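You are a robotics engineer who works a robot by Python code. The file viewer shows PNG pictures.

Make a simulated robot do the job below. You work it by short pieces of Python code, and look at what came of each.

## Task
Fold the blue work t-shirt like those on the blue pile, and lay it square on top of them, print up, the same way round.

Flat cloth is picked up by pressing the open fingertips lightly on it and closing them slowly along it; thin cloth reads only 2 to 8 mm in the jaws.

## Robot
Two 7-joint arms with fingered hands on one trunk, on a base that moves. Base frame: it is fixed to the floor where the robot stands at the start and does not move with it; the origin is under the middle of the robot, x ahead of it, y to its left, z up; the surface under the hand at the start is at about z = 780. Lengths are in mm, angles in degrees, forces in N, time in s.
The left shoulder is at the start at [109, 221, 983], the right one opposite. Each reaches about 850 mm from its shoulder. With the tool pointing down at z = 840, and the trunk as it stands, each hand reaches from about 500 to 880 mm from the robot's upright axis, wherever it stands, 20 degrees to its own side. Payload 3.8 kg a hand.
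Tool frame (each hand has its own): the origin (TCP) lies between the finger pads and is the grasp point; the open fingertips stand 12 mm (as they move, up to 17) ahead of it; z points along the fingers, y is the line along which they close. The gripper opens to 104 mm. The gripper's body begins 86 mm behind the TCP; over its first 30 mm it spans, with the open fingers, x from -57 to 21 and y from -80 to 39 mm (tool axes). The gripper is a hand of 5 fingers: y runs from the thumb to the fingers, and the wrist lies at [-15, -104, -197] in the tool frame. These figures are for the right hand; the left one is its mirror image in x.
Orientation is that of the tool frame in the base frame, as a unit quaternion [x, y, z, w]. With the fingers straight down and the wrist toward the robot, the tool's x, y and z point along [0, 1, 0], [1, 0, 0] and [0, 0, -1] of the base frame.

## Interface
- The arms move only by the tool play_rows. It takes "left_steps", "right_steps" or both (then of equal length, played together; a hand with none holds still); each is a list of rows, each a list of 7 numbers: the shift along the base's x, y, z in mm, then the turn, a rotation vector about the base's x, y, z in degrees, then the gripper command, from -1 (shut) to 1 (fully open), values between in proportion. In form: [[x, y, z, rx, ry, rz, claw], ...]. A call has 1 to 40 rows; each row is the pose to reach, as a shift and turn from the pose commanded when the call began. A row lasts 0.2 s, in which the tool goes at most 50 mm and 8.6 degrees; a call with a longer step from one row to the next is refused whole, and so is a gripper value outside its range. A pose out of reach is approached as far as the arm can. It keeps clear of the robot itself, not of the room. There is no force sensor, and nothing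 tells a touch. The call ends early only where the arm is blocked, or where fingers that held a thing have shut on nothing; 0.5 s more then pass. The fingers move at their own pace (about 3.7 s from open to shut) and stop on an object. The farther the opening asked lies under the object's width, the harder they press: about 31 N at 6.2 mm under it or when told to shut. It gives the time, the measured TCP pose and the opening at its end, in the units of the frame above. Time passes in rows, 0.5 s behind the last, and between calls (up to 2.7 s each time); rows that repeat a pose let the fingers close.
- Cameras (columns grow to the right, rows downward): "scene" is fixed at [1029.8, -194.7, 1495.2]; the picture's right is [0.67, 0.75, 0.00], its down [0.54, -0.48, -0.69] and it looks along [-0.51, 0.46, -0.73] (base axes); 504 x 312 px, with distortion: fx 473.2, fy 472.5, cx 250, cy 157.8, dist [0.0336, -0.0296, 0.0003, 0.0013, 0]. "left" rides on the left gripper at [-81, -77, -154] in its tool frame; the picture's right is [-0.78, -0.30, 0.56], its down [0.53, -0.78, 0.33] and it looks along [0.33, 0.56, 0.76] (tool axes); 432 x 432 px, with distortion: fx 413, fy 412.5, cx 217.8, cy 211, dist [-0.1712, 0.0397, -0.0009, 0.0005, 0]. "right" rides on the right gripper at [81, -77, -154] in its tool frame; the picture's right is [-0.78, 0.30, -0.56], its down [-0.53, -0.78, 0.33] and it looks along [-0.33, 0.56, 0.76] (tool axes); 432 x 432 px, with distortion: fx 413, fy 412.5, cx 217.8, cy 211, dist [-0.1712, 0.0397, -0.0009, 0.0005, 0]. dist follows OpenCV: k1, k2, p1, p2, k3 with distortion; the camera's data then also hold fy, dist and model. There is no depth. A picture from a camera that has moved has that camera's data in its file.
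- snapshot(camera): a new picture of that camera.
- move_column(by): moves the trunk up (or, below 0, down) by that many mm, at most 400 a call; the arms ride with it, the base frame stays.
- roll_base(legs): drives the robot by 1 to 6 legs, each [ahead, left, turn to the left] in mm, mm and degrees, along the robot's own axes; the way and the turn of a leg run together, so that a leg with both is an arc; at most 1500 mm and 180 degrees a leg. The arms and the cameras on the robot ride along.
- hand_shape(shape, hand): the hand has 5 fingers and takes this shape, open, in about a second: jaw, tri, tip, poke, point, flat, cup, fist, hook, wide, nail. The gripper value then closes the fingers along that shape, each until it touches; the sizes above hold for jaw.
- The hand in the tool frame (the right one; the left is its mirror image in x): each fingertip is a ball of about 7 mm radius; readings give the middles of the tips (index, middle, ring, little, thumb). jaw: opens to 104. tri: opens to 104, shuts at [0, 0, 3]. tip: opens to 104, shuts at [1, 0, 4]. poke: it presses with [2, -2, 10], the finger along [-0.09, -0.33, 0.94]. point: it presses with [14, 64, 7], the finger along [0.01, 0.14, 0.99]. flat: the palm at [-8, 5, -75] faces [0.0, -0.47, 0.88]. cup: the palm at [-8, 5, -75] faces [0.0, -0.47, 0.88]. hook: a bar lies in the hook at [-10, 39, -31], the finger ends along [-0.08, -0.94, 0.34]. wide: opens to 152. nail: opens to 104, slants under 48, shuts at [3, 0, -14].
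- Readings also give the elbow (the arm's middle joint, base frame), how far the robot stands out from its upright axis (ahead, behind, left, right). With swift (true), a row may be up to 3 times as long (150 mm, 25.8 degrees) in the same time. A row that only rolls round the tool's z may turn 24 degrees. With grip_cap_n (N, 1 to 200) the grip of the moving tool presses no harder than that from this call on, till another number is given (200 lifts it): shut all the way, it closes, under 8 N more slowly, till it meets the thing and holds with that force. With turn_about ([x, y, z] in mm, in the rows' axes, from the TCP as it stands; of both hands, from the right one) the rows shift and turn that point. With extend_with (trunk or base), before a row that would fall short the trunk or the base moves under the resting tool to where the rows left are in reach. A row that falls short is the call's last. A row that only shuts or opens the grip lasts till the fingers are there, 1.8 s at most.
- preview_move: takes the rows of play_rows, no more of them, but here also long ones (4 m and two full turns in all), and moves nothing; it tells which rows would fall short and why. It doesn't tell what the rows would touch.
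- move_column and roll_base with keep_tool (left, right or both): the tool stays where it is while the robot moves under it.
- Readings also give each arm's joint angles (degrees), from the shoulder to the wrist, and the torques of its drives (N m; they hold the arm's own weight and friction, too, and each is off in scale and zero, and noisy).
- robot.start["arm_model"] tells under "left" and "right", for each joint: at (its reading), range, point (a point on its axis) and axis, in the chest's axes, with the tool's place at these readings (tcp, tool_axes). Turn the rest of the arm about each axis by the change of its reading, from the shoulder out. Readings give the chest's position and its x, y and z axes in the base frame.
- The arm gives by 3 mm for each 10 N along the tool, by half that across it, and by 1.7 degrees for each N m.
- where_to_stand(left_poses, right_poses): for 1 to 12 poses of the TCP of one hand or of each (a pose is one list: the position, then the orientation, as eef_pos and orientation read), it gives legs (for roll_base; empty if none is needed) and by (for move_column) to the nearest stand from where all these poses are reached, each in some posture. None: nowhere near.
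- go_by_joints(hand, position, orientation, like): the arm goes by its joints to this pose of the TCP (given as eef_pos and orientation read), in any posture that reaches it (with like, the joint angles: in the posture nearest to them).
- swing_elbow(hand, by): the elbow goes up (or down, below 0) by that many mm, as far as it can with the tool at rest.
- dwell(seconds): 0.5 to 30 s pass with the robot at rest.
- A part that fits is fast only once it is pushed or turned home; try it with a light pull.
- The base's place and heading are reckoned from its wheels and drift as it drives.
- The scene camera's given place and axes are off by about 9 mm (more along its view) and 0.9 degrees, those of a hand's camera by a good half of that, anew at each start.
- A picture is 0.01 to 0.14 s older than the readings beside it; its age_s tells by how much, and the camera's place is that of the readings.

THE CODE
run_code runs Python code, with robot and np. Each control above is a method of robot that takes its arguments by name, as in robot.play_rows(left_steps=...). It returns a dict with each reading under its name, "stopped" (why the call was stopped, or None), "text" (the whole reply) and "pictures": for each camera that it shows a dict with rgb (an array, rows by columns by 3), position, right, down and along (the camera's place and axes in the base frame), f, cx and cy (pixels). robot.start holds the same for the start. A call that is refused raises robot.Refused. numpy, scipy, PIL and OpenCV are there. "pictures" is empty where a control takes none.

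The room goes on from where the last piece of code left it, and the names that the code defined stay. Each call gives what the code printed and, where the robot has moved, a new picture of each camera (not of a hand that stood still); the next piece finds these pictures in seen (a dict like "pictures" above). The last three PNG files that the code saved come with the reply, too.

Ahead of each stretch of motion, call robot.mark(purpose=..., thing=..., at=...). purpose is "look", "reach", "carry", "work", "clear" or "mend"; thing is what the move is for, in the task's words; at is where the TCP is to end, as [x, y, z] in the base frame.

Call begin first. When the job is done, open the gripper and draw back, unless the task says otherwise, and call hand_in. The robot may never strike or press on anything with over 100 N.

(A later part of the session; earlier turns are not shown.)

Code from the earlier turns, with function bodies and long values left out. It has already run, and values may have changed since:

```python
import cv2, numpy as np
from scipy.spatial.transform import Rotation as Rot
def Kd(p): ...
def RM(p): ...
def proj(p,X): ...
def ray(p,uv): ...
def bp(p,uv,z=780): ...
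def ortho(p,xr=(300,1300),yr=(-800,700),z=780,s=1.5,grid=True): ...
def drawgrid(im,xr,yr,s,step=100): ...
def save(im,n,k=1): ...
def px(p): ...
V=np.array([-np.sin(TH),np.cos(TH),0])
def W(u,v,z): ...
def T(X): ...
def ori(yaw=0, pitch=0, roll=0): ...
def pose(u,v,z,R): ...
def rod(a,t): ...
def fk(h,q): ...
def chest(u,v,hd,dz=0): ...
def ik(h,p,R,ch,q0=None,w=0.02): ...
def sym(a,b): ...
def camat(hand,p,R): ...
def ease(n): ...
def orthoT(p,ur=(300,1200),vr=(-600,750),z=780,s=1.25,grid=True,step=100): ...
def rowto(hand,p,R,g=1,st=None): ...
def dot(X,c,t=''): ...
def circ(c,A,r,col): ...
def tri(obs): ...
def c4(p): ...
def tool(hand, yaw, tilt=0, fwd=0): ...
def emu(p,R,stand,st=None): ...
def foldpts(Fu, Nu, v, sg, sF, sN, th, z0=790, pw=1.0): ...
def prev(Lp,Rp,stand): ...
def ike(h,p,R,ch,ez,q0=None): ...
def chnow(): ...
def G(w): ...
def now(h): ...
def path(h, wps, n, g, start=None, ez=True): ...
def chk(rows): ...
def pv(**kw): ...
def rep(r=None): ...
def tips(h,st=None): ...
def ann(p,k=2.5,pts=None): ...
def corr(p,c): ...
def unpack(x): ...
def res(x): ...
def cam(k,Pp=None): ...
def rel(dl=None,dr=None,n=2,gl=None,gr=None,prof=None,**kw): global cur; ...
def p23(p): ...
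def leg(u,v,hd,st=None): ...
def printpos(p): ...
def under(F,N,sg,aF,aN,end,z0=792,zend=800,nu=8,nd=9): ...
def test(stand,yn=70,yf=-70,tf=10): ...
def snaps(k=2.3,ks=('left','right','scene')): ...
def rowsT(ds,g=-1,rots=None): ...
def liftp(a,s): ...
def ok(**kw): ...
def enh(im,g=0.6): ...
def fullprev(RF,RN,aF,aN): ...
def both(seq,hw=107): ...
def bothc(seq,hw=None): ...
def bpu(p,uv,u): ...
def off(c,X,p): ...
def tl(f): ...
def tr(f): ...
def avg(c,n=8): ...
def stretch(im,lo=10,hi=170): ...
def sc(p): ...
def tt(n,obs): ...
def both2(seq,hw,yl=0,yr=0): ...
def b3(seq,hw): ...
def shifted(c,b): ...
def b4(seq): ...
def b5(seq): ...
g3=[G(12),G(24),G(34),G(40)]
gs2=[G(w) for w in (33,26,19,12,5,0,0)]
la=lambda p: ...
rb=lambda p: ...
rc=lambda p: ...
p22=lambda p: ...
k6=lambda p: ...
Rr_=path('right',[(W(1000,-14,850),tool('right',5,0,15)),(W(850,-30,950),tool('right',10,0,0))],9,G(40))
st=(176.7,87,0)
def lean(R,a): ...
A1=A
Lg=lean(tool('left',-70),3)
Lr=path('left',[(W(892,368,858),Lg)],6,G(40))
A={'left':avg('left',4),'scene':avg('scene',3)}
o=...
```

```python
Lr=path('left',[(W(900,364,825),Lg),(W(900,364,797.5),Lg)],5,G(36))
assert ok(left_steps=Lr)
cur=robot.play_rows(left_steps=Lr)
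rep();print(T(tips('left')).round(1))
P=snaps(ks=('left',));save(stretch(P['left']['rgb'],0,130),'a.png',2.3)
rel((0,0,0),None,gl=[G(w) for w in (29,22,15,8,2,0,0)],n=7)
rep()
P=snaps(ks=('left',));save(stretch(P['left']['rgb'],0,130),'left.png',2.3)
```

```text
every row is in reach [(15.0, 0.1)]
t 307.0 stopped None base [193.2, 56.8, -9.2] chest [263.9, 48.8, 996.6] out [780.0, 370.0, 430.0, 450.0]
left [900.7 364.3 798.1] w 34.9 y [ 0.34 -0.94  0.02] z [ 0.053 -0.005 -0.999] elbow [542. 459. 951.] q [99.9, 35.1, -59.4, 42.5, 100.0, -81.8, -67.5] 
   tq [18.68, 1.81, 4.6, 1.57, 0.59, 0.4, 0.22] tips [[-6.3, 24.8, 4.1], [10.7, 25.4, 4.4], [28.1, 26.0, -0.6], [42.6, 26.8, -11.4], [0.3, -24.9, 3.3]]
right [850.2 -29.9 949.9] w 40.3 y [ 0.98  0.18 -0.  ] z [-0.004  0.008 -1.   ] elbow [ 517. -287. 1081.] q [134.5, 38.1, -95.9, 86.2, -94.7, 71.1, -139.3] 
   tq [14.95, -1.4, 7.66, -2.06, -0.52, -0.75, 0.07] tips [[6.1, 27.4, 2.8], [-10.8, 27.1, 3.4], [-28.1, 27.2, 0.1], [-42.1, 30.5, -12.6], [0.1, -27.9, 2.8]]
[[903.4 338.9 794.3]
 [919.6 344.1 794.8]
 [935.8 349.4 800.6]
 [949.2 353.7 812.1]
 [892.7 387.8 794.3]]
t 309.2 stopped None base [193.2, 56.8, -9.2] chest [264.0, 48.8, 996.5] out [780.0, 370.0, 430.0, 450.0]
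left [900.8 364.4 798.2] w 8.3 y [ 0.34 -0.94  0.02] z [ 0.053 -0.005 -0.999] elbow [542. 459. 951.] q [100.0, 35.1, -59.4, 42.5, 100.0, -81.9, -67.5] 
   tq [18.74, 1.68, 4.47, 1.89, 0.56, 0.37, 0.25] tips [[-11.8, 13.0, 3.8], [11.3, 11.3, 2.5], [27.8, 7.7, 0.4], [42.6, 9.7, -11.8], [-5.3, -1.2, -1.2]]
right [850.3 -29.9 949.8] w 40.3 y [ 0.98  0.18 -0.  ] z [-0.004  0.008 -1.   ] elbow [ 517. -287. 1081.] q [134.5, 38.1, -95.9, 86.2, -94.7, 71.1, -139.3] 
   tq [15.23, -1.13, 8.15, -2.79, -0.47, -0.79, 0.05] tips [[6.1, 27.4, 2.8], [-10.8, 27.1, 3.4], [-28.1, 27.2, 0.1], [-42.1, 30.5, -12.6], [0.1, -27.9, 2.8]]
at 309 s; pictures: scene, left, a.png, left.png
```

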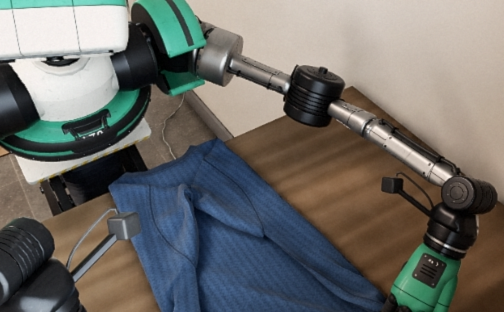

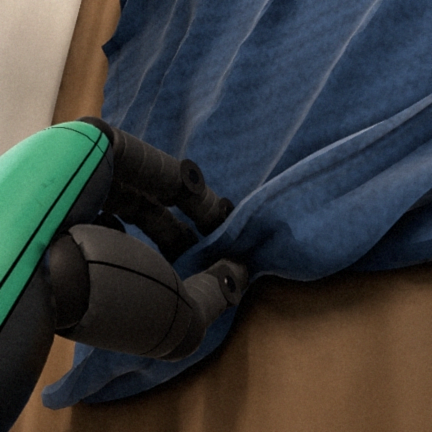

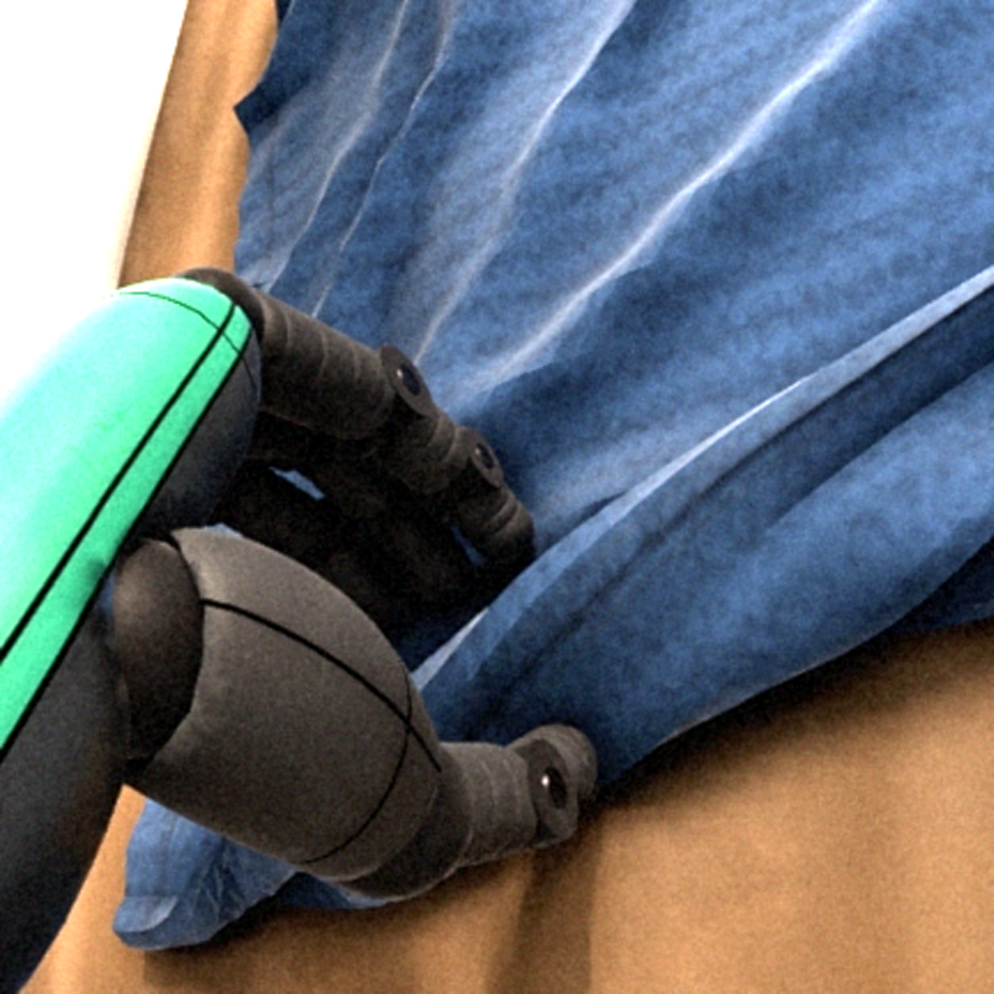

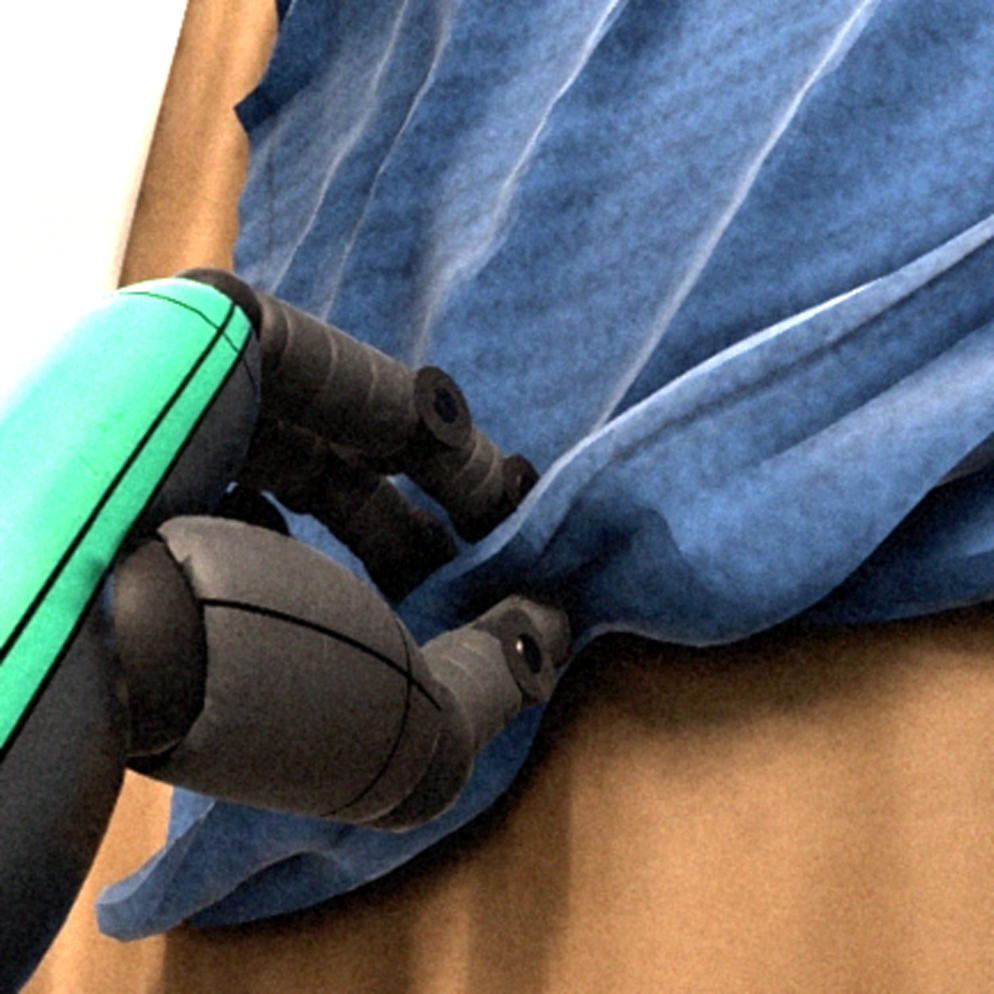

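```python
robot.mark(purpose='work',thing='blue work t-shirt, left flap',at=[float(x) for x in W(906,255,812)])
Lr=path('left',[(W(901,360,828),Lg),(W(903,335,866),lean(tool('left',-76),4)),(W(906,285,850),lean(tool('left',-84),5)),(W(908,252,815),lean(tool('left',-88),5))],13,-1)
assert ok(left_steps=Lr)
cur=robot.play_rows(left_steps=Lr)
rep()
P=snaps(ks=('left','scene'));save(stretch(P['left']['rgb'],0,130),'left.png',2.3)
o=[orthoT(cam(k,P),(380,1080),(0,450),z=790,s=0.8,step=50) for k in ('scene','left')]
save(stretch(np.hstack(o),0,150),'a.png')
```

```text
every row is in reach [(17.0, 2.4)]
t 312.5 stopped None base [193.2, 56.8, -9.2] chest [263.6, 48.8, 997.4] out [780.0, 370.0, 360.0, 450.0]
left [907.6 252.3 814.1] w 5.8 y [ 0.04 -1.    0.  ] z [ 0.086  0.003 -0.996] elbow [575. 380. 973.] q [105.5, 18.4, -61.5, 30.3, 99.6, -86.9, -78.8] 
   tq [20.77, -0.09, 3.57, 1.91, 0.59, 0.46, 0.17] tips [[-8.5, 14.2, 5.3], [12.2, 8.2, 2.8], [27.8, 5.2, -0.1], [41.8, 5.5, -12.2], [-5.3, -1.2, -1.2]]
right [850.2 -29.7 949.8] w 40.3 y [ 0.98  0.18 -0.  ] z [-0.004  0.008 -1.   ] elbow [ 517. -287. 1081.] q [134.3, 38.1, -96.0, 86.2, -94.8, 71.0, -139.3] 
   tq [15.38, -1.18, 8.17, -2.44, -0.46, -0.79, 0.02] tips [[6.1, 27.4, 2.8], [-10.8, 27.1, 3.4], [-28.1, 27.2, 0.1], [-42.1, 30.5, -12.6], [0.1, -27.9, 2.8]]
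at 312 s; pictures: scene, left, scene.png, left.png, a.png
```

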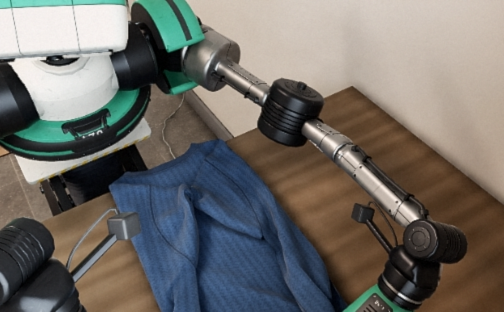

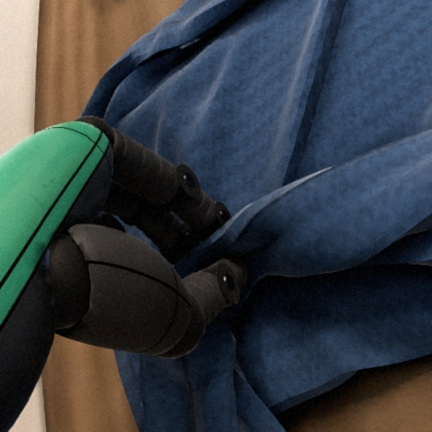

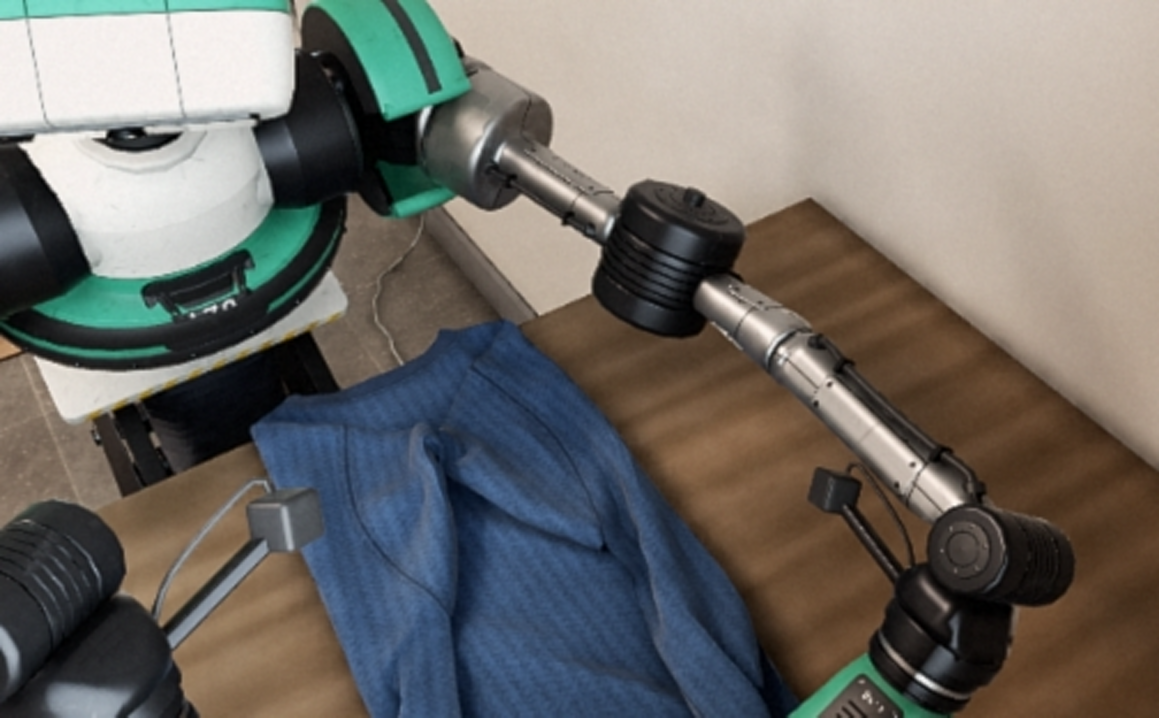

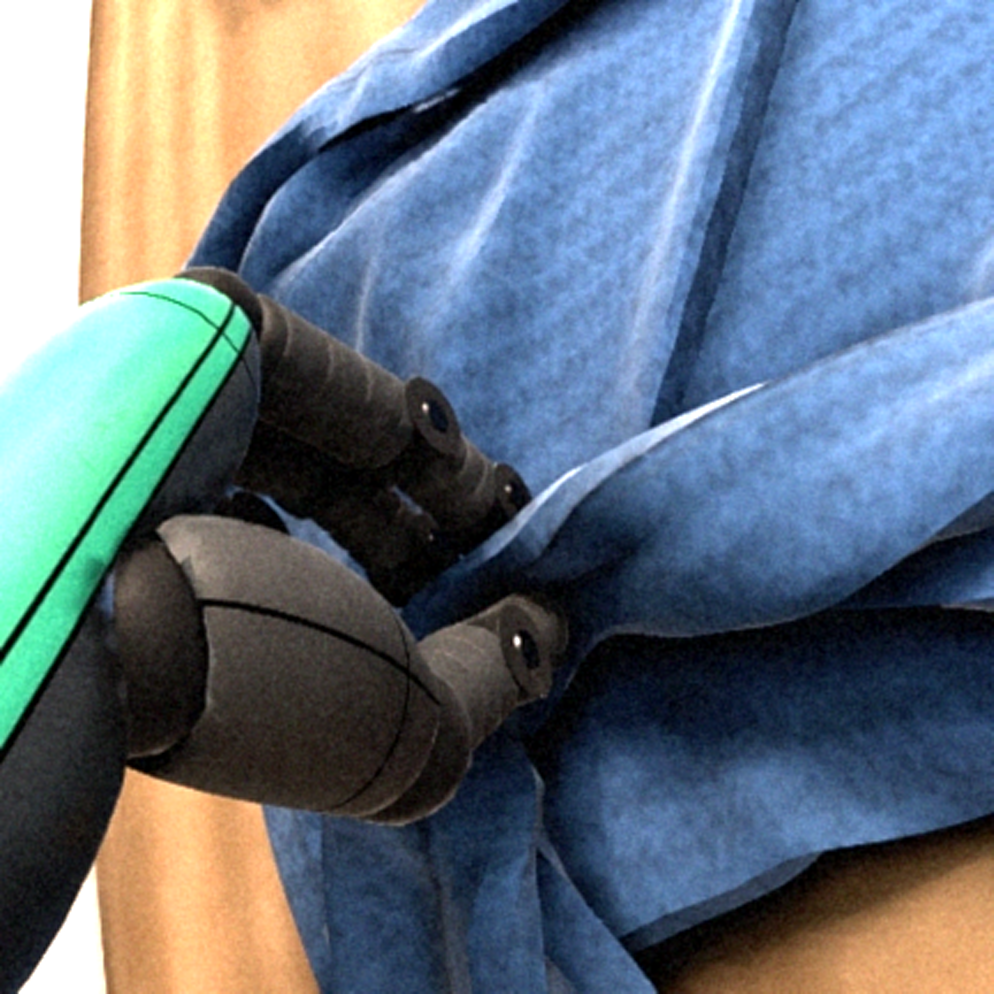

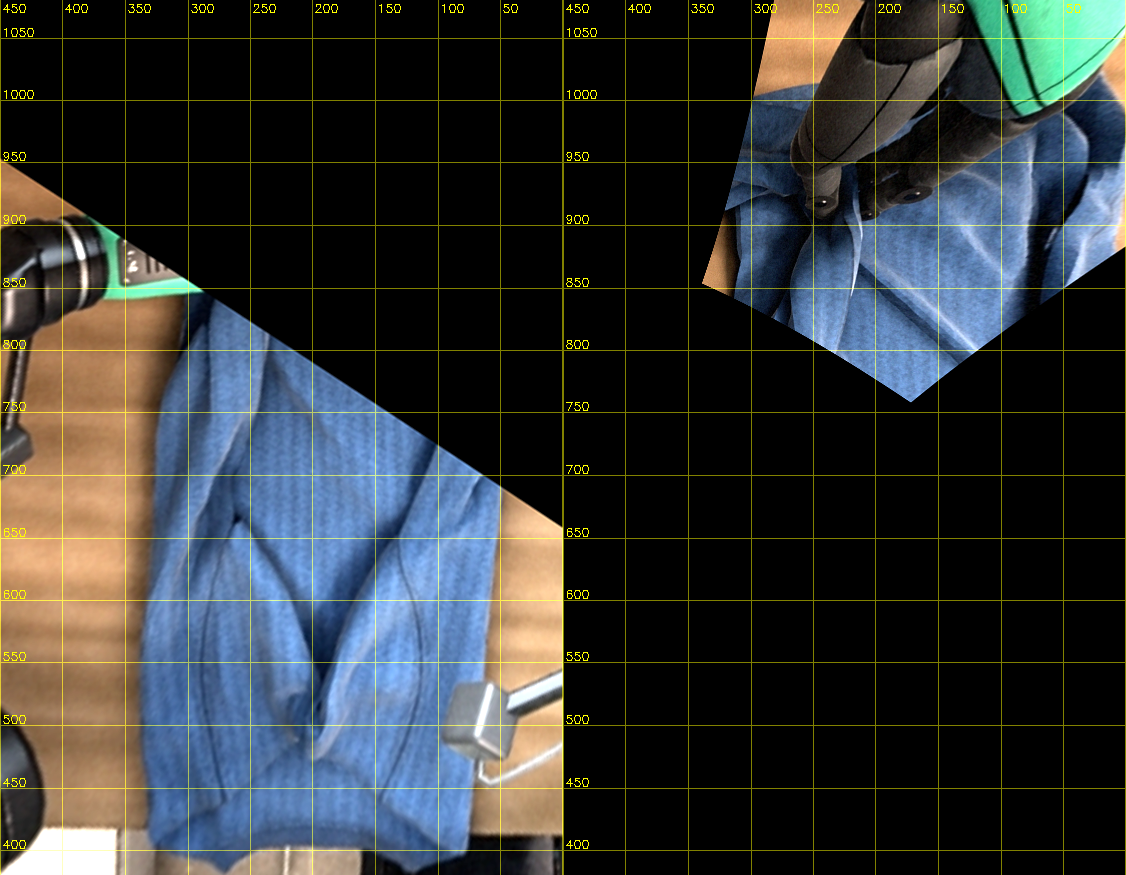

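```python
robot.mark(purpose='reach',thing='blue work t-shirt, left hem corner',at=[float(x) for x in W(925,385,900)])
rel((0,-3,6),None,gl=g3,n=4)
Lr=path('left',[(W(908,255,865),lean(tool('left',-85),5)),(W(915,375,905),lean(tool('left',-45),5))],9,G(40))
assert ok(left_steps=Lr)
cur=robot.play_rows(left_steps=Lr)
rep()
A={'left':avg('left',4),'right':avg('right',4)}
save(stretch(A['left']['f32'],0,130),'left.png',2.3)
o=[orthoT(cam(k,A),(760,1080),(-30,450),z=790,s=0.55,step=50) for k in ('left','right')]
save(stretch(np.hstack(o),0,150),'a.png')
```

```text
every row is in reach [(24.0, 6.9)]
t 316.0 stopped None base [193.2, 56.8, -9.2] chest [263.0, 49.0, 998.6] out [800.0, 370.0, 460.0, 450.0]
left [914.3 375.  905.2] w 38.2 y [ 0.7  -0.71  0.06] z [ 0.089  0.001 -0.996] elbow [524. 486. 986.] q [106.8, 41.6, -59.6, 56.0, 91.3, -75.8, -35.0] 
   tq [18.66, 0.71, 5.42, 1.17, 0.24, 0.72, 0.23] tips [[-5.6, 26.8, 3.9], [10.8, 27.2, 4.4], [28.5, 28.4, -0.3], [41.7, 29.9, -11.4], [-0.4, -28.5, 2.9]]
right [850.2 -29.7 949.8] w 40.3 y [ 0.98  0.18 -0.  ] z [-0.004  0.008 -1.   ] elbow [ 517. -287. 1082.] q [134.1, 38.1, -96.1, 86.2, -94.8, 70.8, -139.3] 
   tq [15.12, -1.27, 8.13, -2.38, -0.48, -0.76, 0.04] tips [[6.1, 27.4, 2.8], [-10.8, 27.1, 3.4], [-28.1, 27.2, 0.1], [-42.1, 30.5, -12.6], [0.1, -27.9, 2.8]]
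at 316 s; pictures: scene, left, left.png, a.png
```

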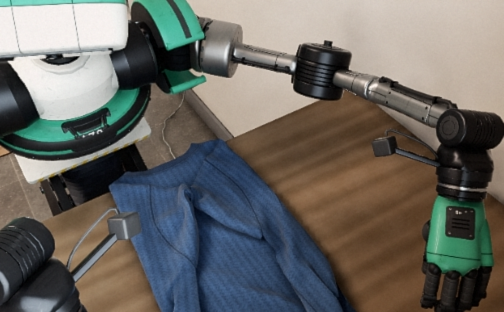

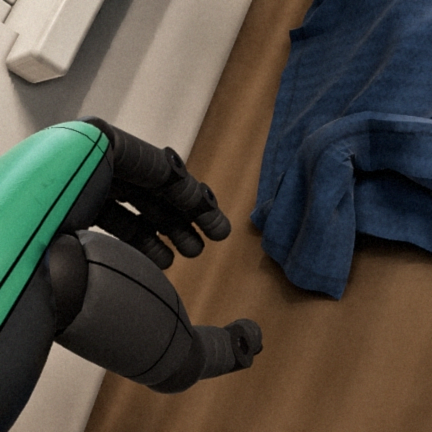

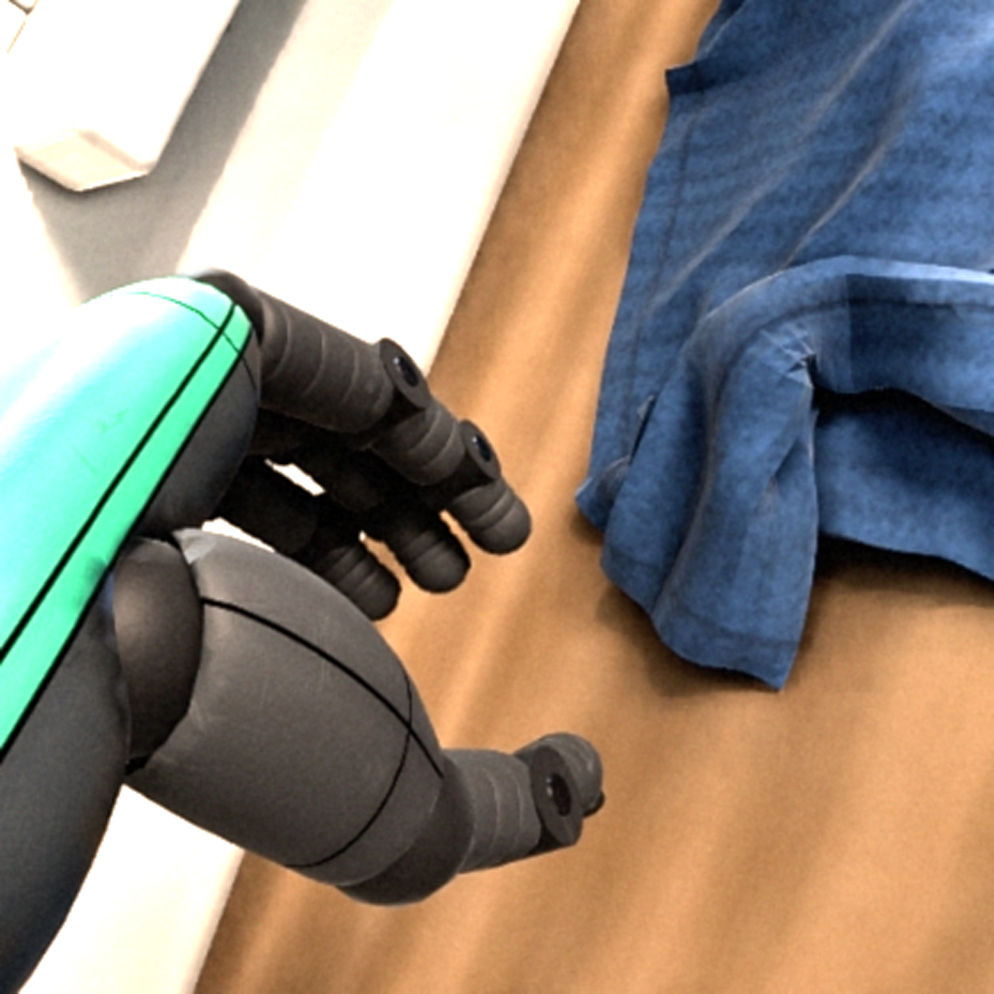

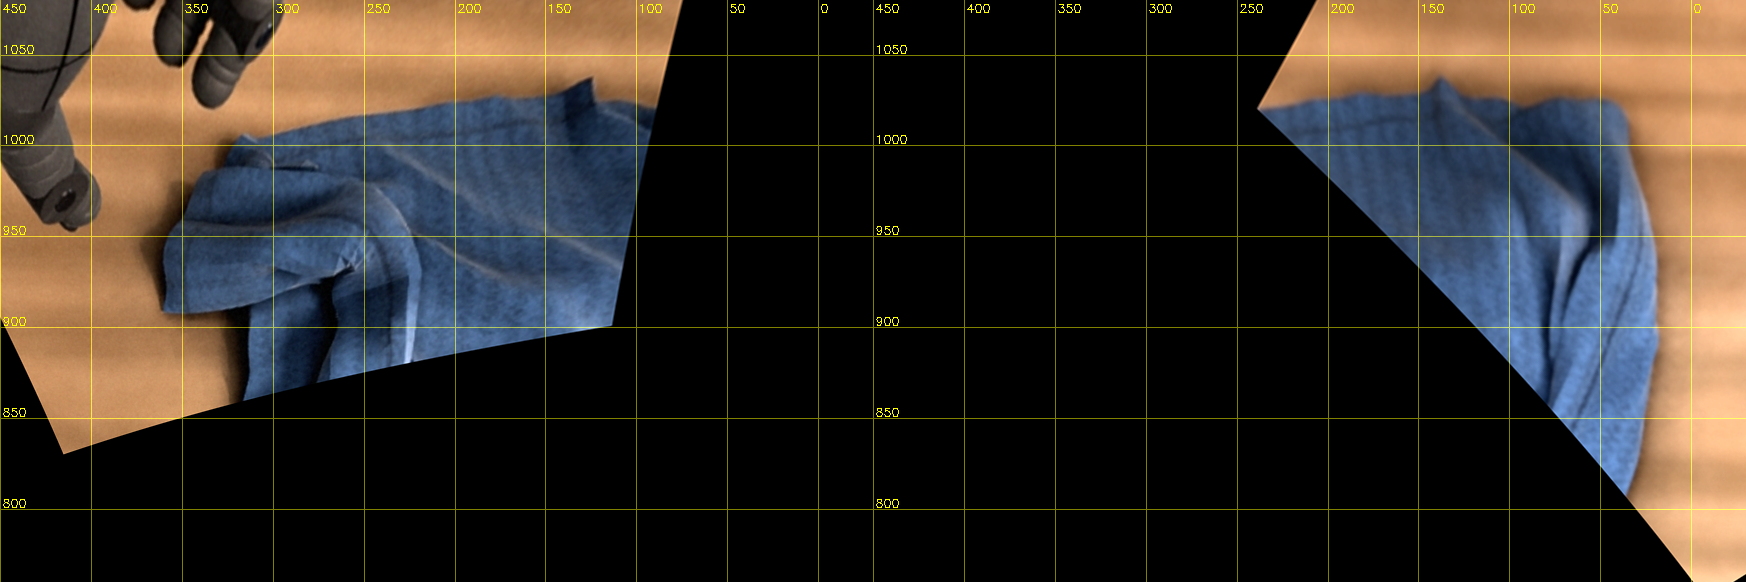

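```python
Lg=lean(tool('left',-45),0)
Lr=path('left',[(W(913,356,830),Lg),(W(913,355,792.5),Lg)],7,G(40))
assert ok(left_steps=Lr)
cur=robot.play_rows(left_steps=Lr)
rep();print(T(tips('left')).round(1))
P=snaps(ks=('left',));save(stretch(P['left']['rgb'],0,130),'a.png',2.3)
rel((5,-5,0),None,gl=gs2,prof=[.2,.4,.6,.8,1,1,1])
rep()
P=snaps(ks=('left',));save(stretch(P['left']['rgb'],0,130),'left.png',2.3)
```

```text
every row is in reach [(20.0, 1.3)]
t 317.8 stopped None base [193.2, 56.8, -9.2] chest [263.1, 48.8, 997.8] out [800.0, 370.0, 460.0, 450.0]
left [913.3 355.  794. ] w 38.5 y [ 0.71 -0.71  0.  ] z [ 0.003 -0.001 -1.   ] elbow [526. 480. 945.] q [97.7, 40.3, -63.1, 56.3, 92.1, -68.6, -35.3] 
   tq [16.26, 2.26, 4.97, 1.19, 0.14, 0.44, 0.19] tips [[-5.6, 26.8, 3.9], [10.8, 27.2, 4.4], [28.5, 28.4, -0.3], [41.7, 29.9, -11.4], [-0.4, -28.5, 2.9]]
right [849.8 -30.1 950.2] w 40.3 y [ 0.98  0.18 -0.  ] z [-0.004  0.008 -1.   ] elbow [ 517. -287. 1082.] q [134.3, 38.1, -96.0, 86.2, -94.8, 70.9, -139.3] 
   tq [14.98, -1.45, 7.58, -2.43, -0.52, -0.82, 0.06] tips [[6.1, 27.4, 2.8], [-10.8, 27.1, 3.4], [-28.1, 27.2, 0.1], [-42.1, 30.5, -12.6], [0.1, -27.9, 2.8]]
[[928.3 332.  790.2]
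 [940.2 343.3 789.7]
 [953.6 355.  794.4]
 [963.9 363.3 805.5]
 [892.9 374.9 791. ]]
t 320.1 stopped None base [193.2, 56.8, -9.2] chest [263.4, 48.9, 997.6] out [800.0, 370.0, 450.0, 450.0]
left [918.1 350.3 792.4] w 2.5 y [ 0.71 -0.71  0.  ] z [ 0.002  0.001 -1.   ] elbow [530. 474. 945.] q [98.1, 38.8, -63.2, 54.5, 91.7, -68.6, -35.6] 
   tq [17.81, 1.37, 5.16, 1.15, 0.27, 0.46, 0.2] tips [[-7.9, 6.5, 3.2], [11.1, 5.2, 2.0], [28.5, 4.1, -1.1], [43.4, 6.4, -11.7], [0.0, 5.2, -2.6]]
right [850.1 -29.9 950. ] w 40.3 y [ 0.98  0.18 -0.  ] z [-0.004  0.008 -1.   ] elbow [ 517. -287. 1082.] q [134.3, 38.1, -96.0, 86.2, -94.8, 70.9, -139.3] 
   tq [15.28, -0.84, 8.09, -2.09, -0.47, -0.76, 0.03] tips [[6.1, 27.4, 2.8], [-10.8, 27.1, 3.4], [-28.1, 27.2, 0.1], [-42.1, 30.5, -12.6], [0.1, -27.9, 2.8]]
at 320 s; pictures: scene, left, a.png, left.png
```

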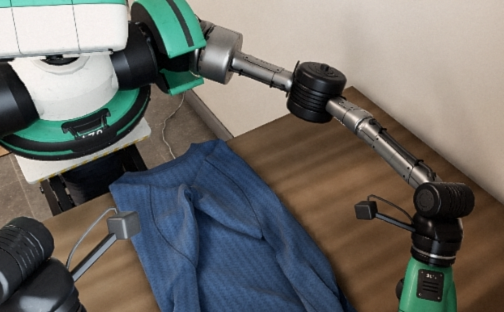

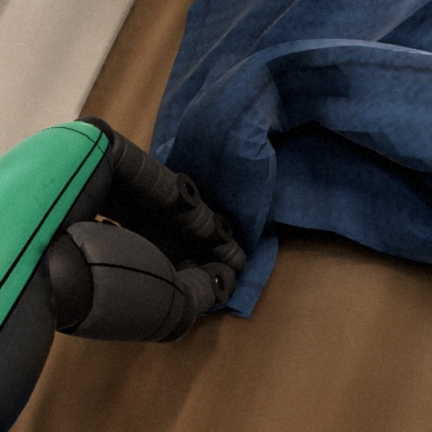

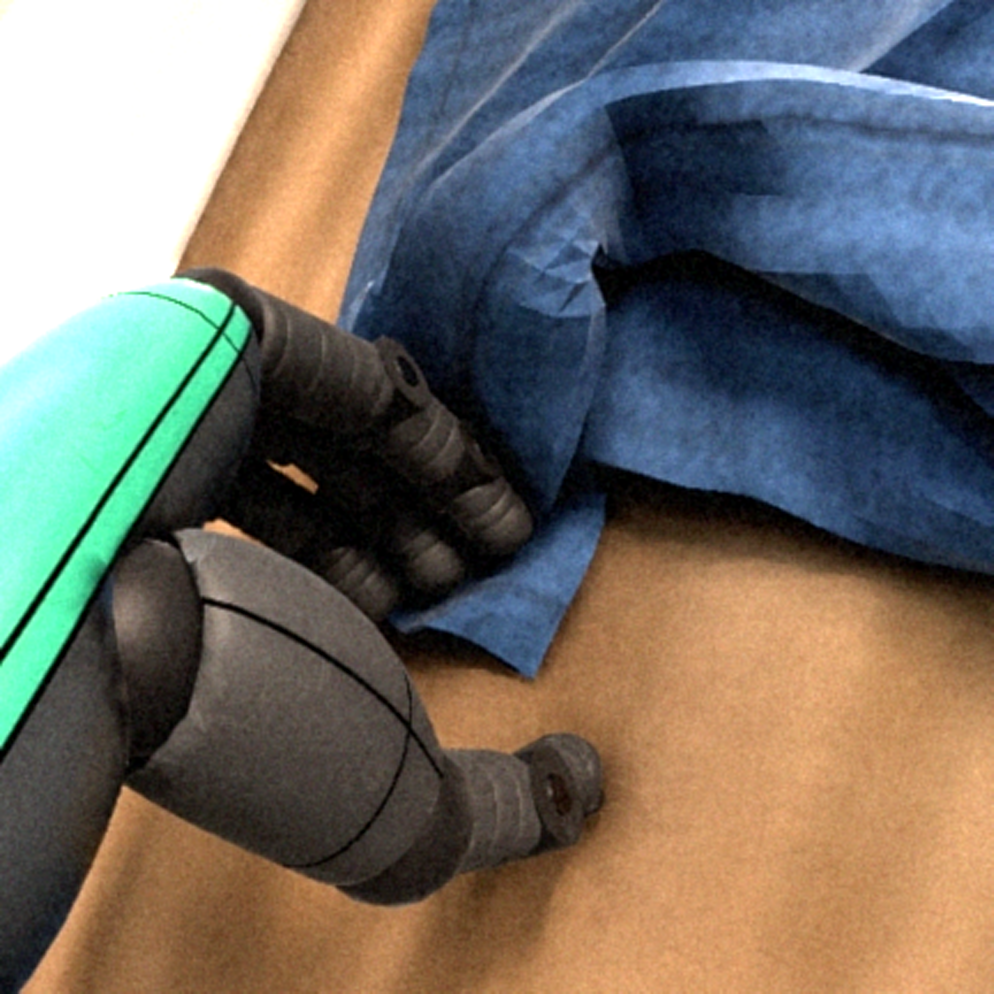

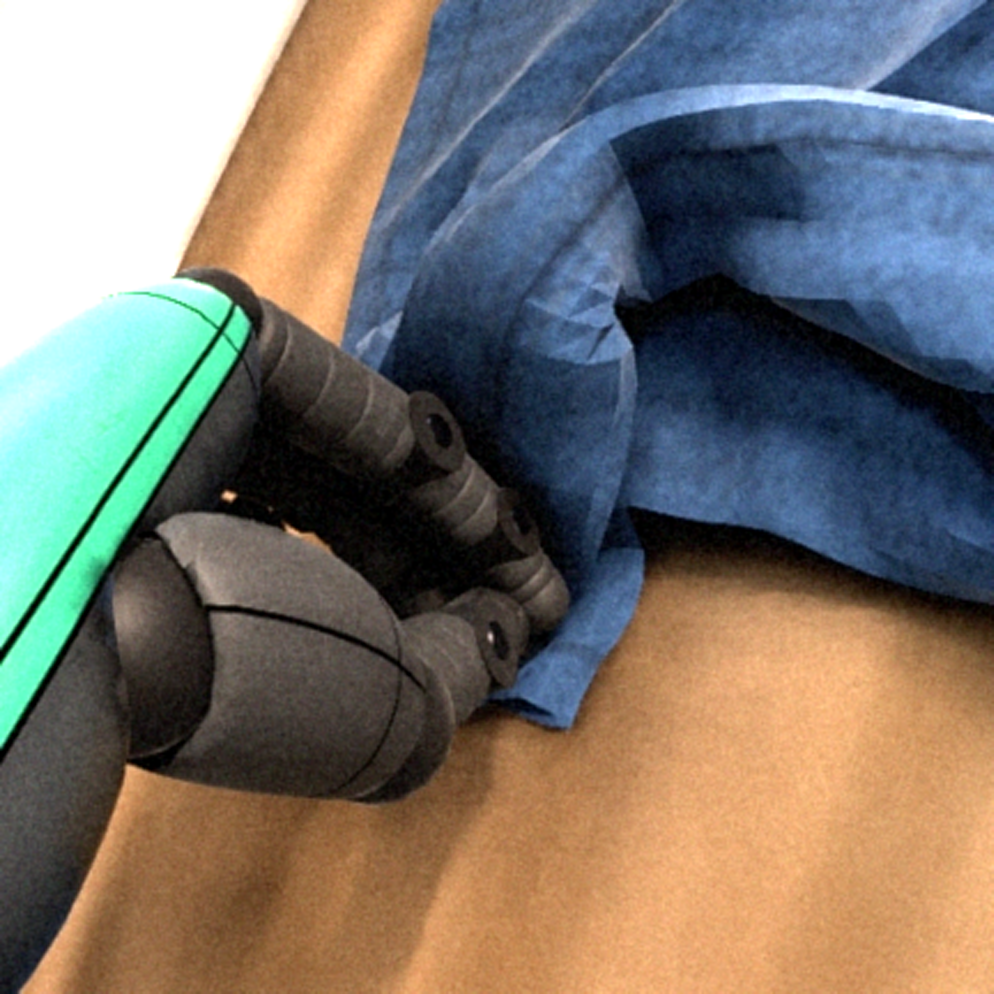

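```python
robot.mark(purpose='work',thing='blue work t-shirt, left hem corner',at=[float(x) for x in W(1005,245,815)])
Lr=path('left',[(W(922,348,815),Lg),(W(945,330,845),lean(tool('left',-52),6))],5,-1)
assert ok(left_steps=Lr)
cur=robot.play_rows(left_steps=Lr)
rep()
P=snaps(ks=('left',));save(stretch(P['left']['rgb'],0,130),'left.png',2.3)
```

```text
every row is in reach [(15.0, 3.2)]
t 322.1 stopped None base [193.2, 56.8, -9.2] chest [263.6, 48.8, 997.6] out [820.0, 370.0, 420.0, 450.0]
left [945.3 329.2 844.6] w 0.0 y [ 0.61 -0.79  0.06] z [ 0.102  0.005 -0.995] elbow [551. 444. 969.] q [103.9, 31.8, -60.6, 45.1, 91.9, -71.3, -45.7] 
   tq [19.27, 1.52, 4.78, 1.98, 0.33, 0.8, 0.25] tips [[-8.1, 4.0, 4.0], [12.2, 1.9, 4.3], [28.5, 4.1, -1.1], [43.3, 4.9, -11.7], [1.1, 1.9, -0.4]]
right [850.3 -29.9 949.7] w 40.3 y [ 0.98  0.18 -0.  ] z [-0.004  0.008 -1.   ] elbow [ 517. -287. 1082.] q [134.3, 38.1, -96.0, 86.2, -94.8, 70.9, -139.3] 
   tq [15.41, -1.35, 8.24, -2.11, -0.46, -0.77, 0.02] tips [[6.1, 27.4, 2.8], [-10.8, 27.1, 3.4], [-28.1, 27.2, 0.1], [-42.1, 30.5, -12.6], [0.1, -27.9, 2.8]]
at 322 s; pictures: scene, left, left.png
```

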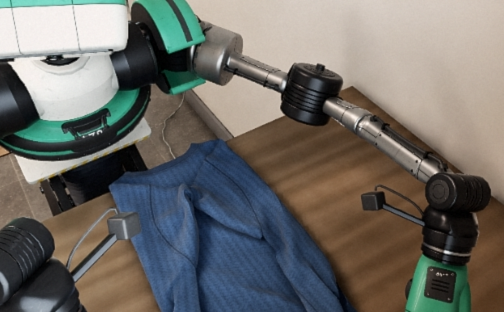

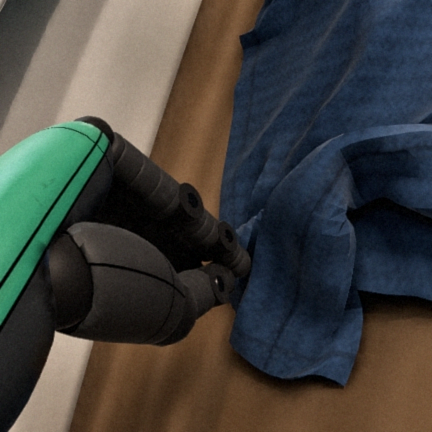

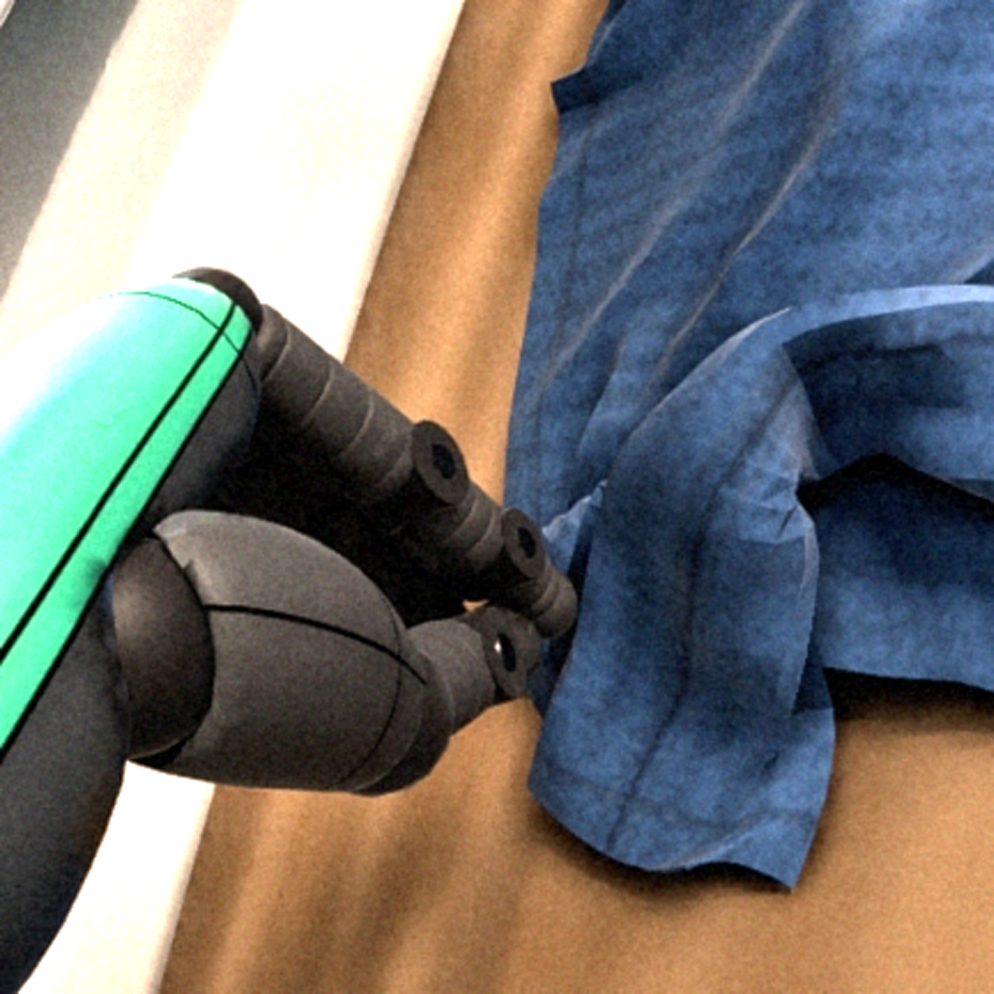

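```python
c2=cam('left',P)
print(T(bp(c2,p23([(605,853),(530,780),(793,888),(680,690),(790,390)]),796)).round(0))
Lg=lean(tool('left',15),0)
robot.mark(purpose='mend',thing='blue work t-shirt, left hem corner',at=[float(x) for x in W(946,334,795)])
Lr=path('left',[(W(945,333,848),lean(tool('left',-10),2)),(W(946,334,828),Lg),(W(946,334,795),Lg)],12,[G(15),G(30)]+[G(42)]*10)
assert ok(left_steps=Lr)
cur=robot.play_rows(left_steps=Lr)
rep();print(T(tips('left')).round(1))
P=snaps(ks=('left',));save(stretch(P['left']['rgb'],0,130),'left.png',2.3)
```

```text
[[942. 368. 796.]
 [968. 357. 796.]
 [897. 363. 796.]
 [932. 328. 796.]
 [920. 254. 796.]]
every row is in reach [(14.0, 9.1)]
t 325.0 stopped None base [193.2, 56.8, -9.2] chest [263.5, 49.0, 997.8] out [830.0, 370.0, 440.0, 450.0]
left [945.4 334.9 795. ] w 42.5 y [ 0.97  0.26 -0.  ] z [-0.    -0.004 -1.   ] elbow [542. 459. 962.] q [103.7, 35.8, -76.9, 66.5, 54.8, -70.1, 47.9] 
   tq [18.25, 1.4, 6.24, 0.38, -0.69, 0.65, 0.23] tips [[-6.2, 27.6, 4.4], [10.5, 27.3, 2.8], [27.9, 27.0, 0.6], [43.3, 30.9, -12.4], [-0.1, -28.5, 2.9]]
right [850.3 -29.8 949.8] w 40.3 y [ 0.98  0.18 -0.  ] z [-0.004  0.008 -1.   ] elbow [ 517. -287. 1082.] q [134.3, 38.1, -96.0, 86.2, -94.8, 70.9, -139.3] 
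   tq [15.46, -0.92, 8.16, -2.09, -0.47, -0.8, 0.07] tips [[6.1, 27.4, 2.8], [-10.8, 27.1, 3.4], [-28.1, 27.2, 0.1], [-42.1, 30.5, -12.6], [0.1, -27.9, 2.8]]
[[973.7 336.  790.6]
 [969.1 352.  792.1]
 [964.3 368.8 794.2]
 [964.1 384.7 807.2]
 [917.9 327.4 792.1]]
at 325 s; pictures: scene, left, left.png
```

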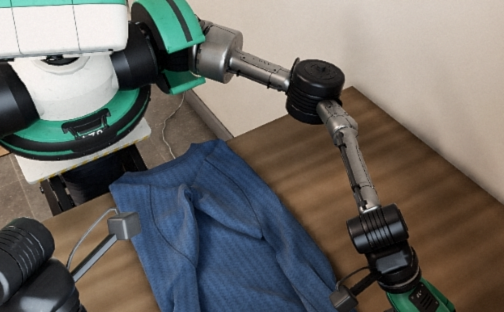

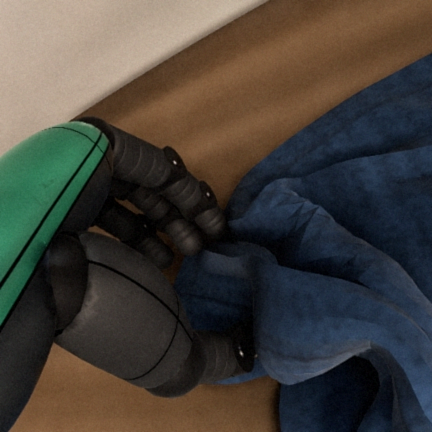

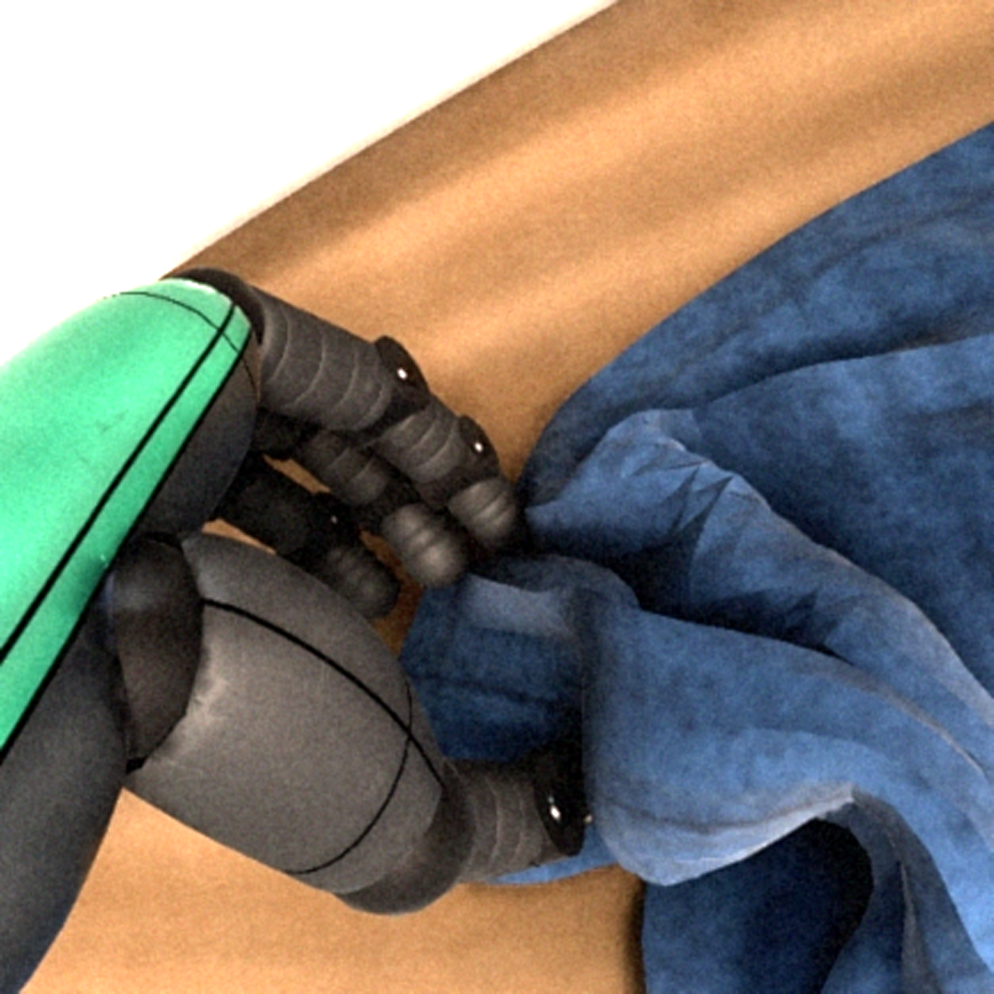

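```python
rel((0,0,0),None,gl=[G(w) for w in (35,27,20,13,6,0,0)],n=7)
rep()
Lr=path('left',[(W(950,333,818),Lg),(W(975,305,850),lean(tool('left',-20),12))],7,-1)
assert ok(left_steps=Lr)
cur=robot.play_rows(left_steps=Lr)
rep()
P=snaps(ks=('left',));save(stretch(P['left']['rgb'],0,130),'left.png',2.3)
```

```text
t 327.7 stopped None base [193.2, 56.8, -9.2] chest [263.2, 48.9, 997.8] out [820.0, 370.0, 440.0, 450.0]
left [946.3 334.3 794.8] w 6.5 y [ 0.97  0.26 -0.  ] z [ 0.001 -0.003 -1.   ] elbow [543. 458. 961.] q [103.7, 35.5, -76.9, 66.1, 54.8, -70.0, 47.8] 
   tq [17.74, 0.36, 5.7, -0.08, -0.51, 0.57, 0.2] tips [[-9.6, 13.8, 5.1], [9.8, 12.9, 4.5], [28.4, 5.2, 0.0], [41.9, 7.2, -11.4], [-4.2, 0.3, -0.5]]
right [850.  -29.8 949.9] w 40.3 y [ 0.98  0.18 -0.  ] z [-0.004  0.008 -1.   ] elbow [ 517. -287. 1082.] q [134.2, 38.1, -96.0, 86.2, -94.8, 70.9, -139.3] 
   tq [15.31, -1.23, 8.0, -2.65, -0.54, -0.76, 0.03] tips [[6.1, 27.4, 2.8], [-10.8, 27.1, 3.4], [-28.1, 27.2, 0.1], [-42.1, 30.5, -12.6], [0.1, -27.9, 2.8]]
every row is in reach [(16.0, 7.8)]
t 329.7 stopped None base [193.2, 56.8, -9.2] chest [263.5, 48.7, 997.2] out [840.0, 370.0, 450.0, 450.0]
left [975.1 305.2 849.5] w 5.8 y [ 0.92 -0.34  0.2 ] z [ 0.212 -0.002 -0.977] elbow [538. 467. 966.] q [104.2, 37.5, -71.6, 64.7, 70.2, -53.1, 6.3] 
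   tq [19.5, 0.9, 6.7, 0.52, -0.26, 0.96, 0.27] tips [[-6.1, 15.9, 5.2], [9.7, 11.1, 3.5], [28.4, 5.2, 0.0], [42.3, 6.9, -12.6], [-2.8, 0.4, -1.2]]
right [850.3 -29.8 949.8] w 40.3 y [ 0.98  0.18 -0.  ] z [-0.004  0.008 -1.   ] elbow [ 517. -287. 1081.] q [134.3, 38.1, -96.0, 86.2, -94.8, 71.0, -139.3] 
   tq [15.02, -1.2, 7.93, -2.54, -0.53, -0.75, 0.03] tips [[6.1, 27.4, 2.8], [-10.8, 27.1, 3.4], [-28.1, 27.2, 0.1], [-42.1, 30.5, -12.6], [0.1, -27.9, 2.8]]
at 330 s; pictures: scene, left, left.png
```

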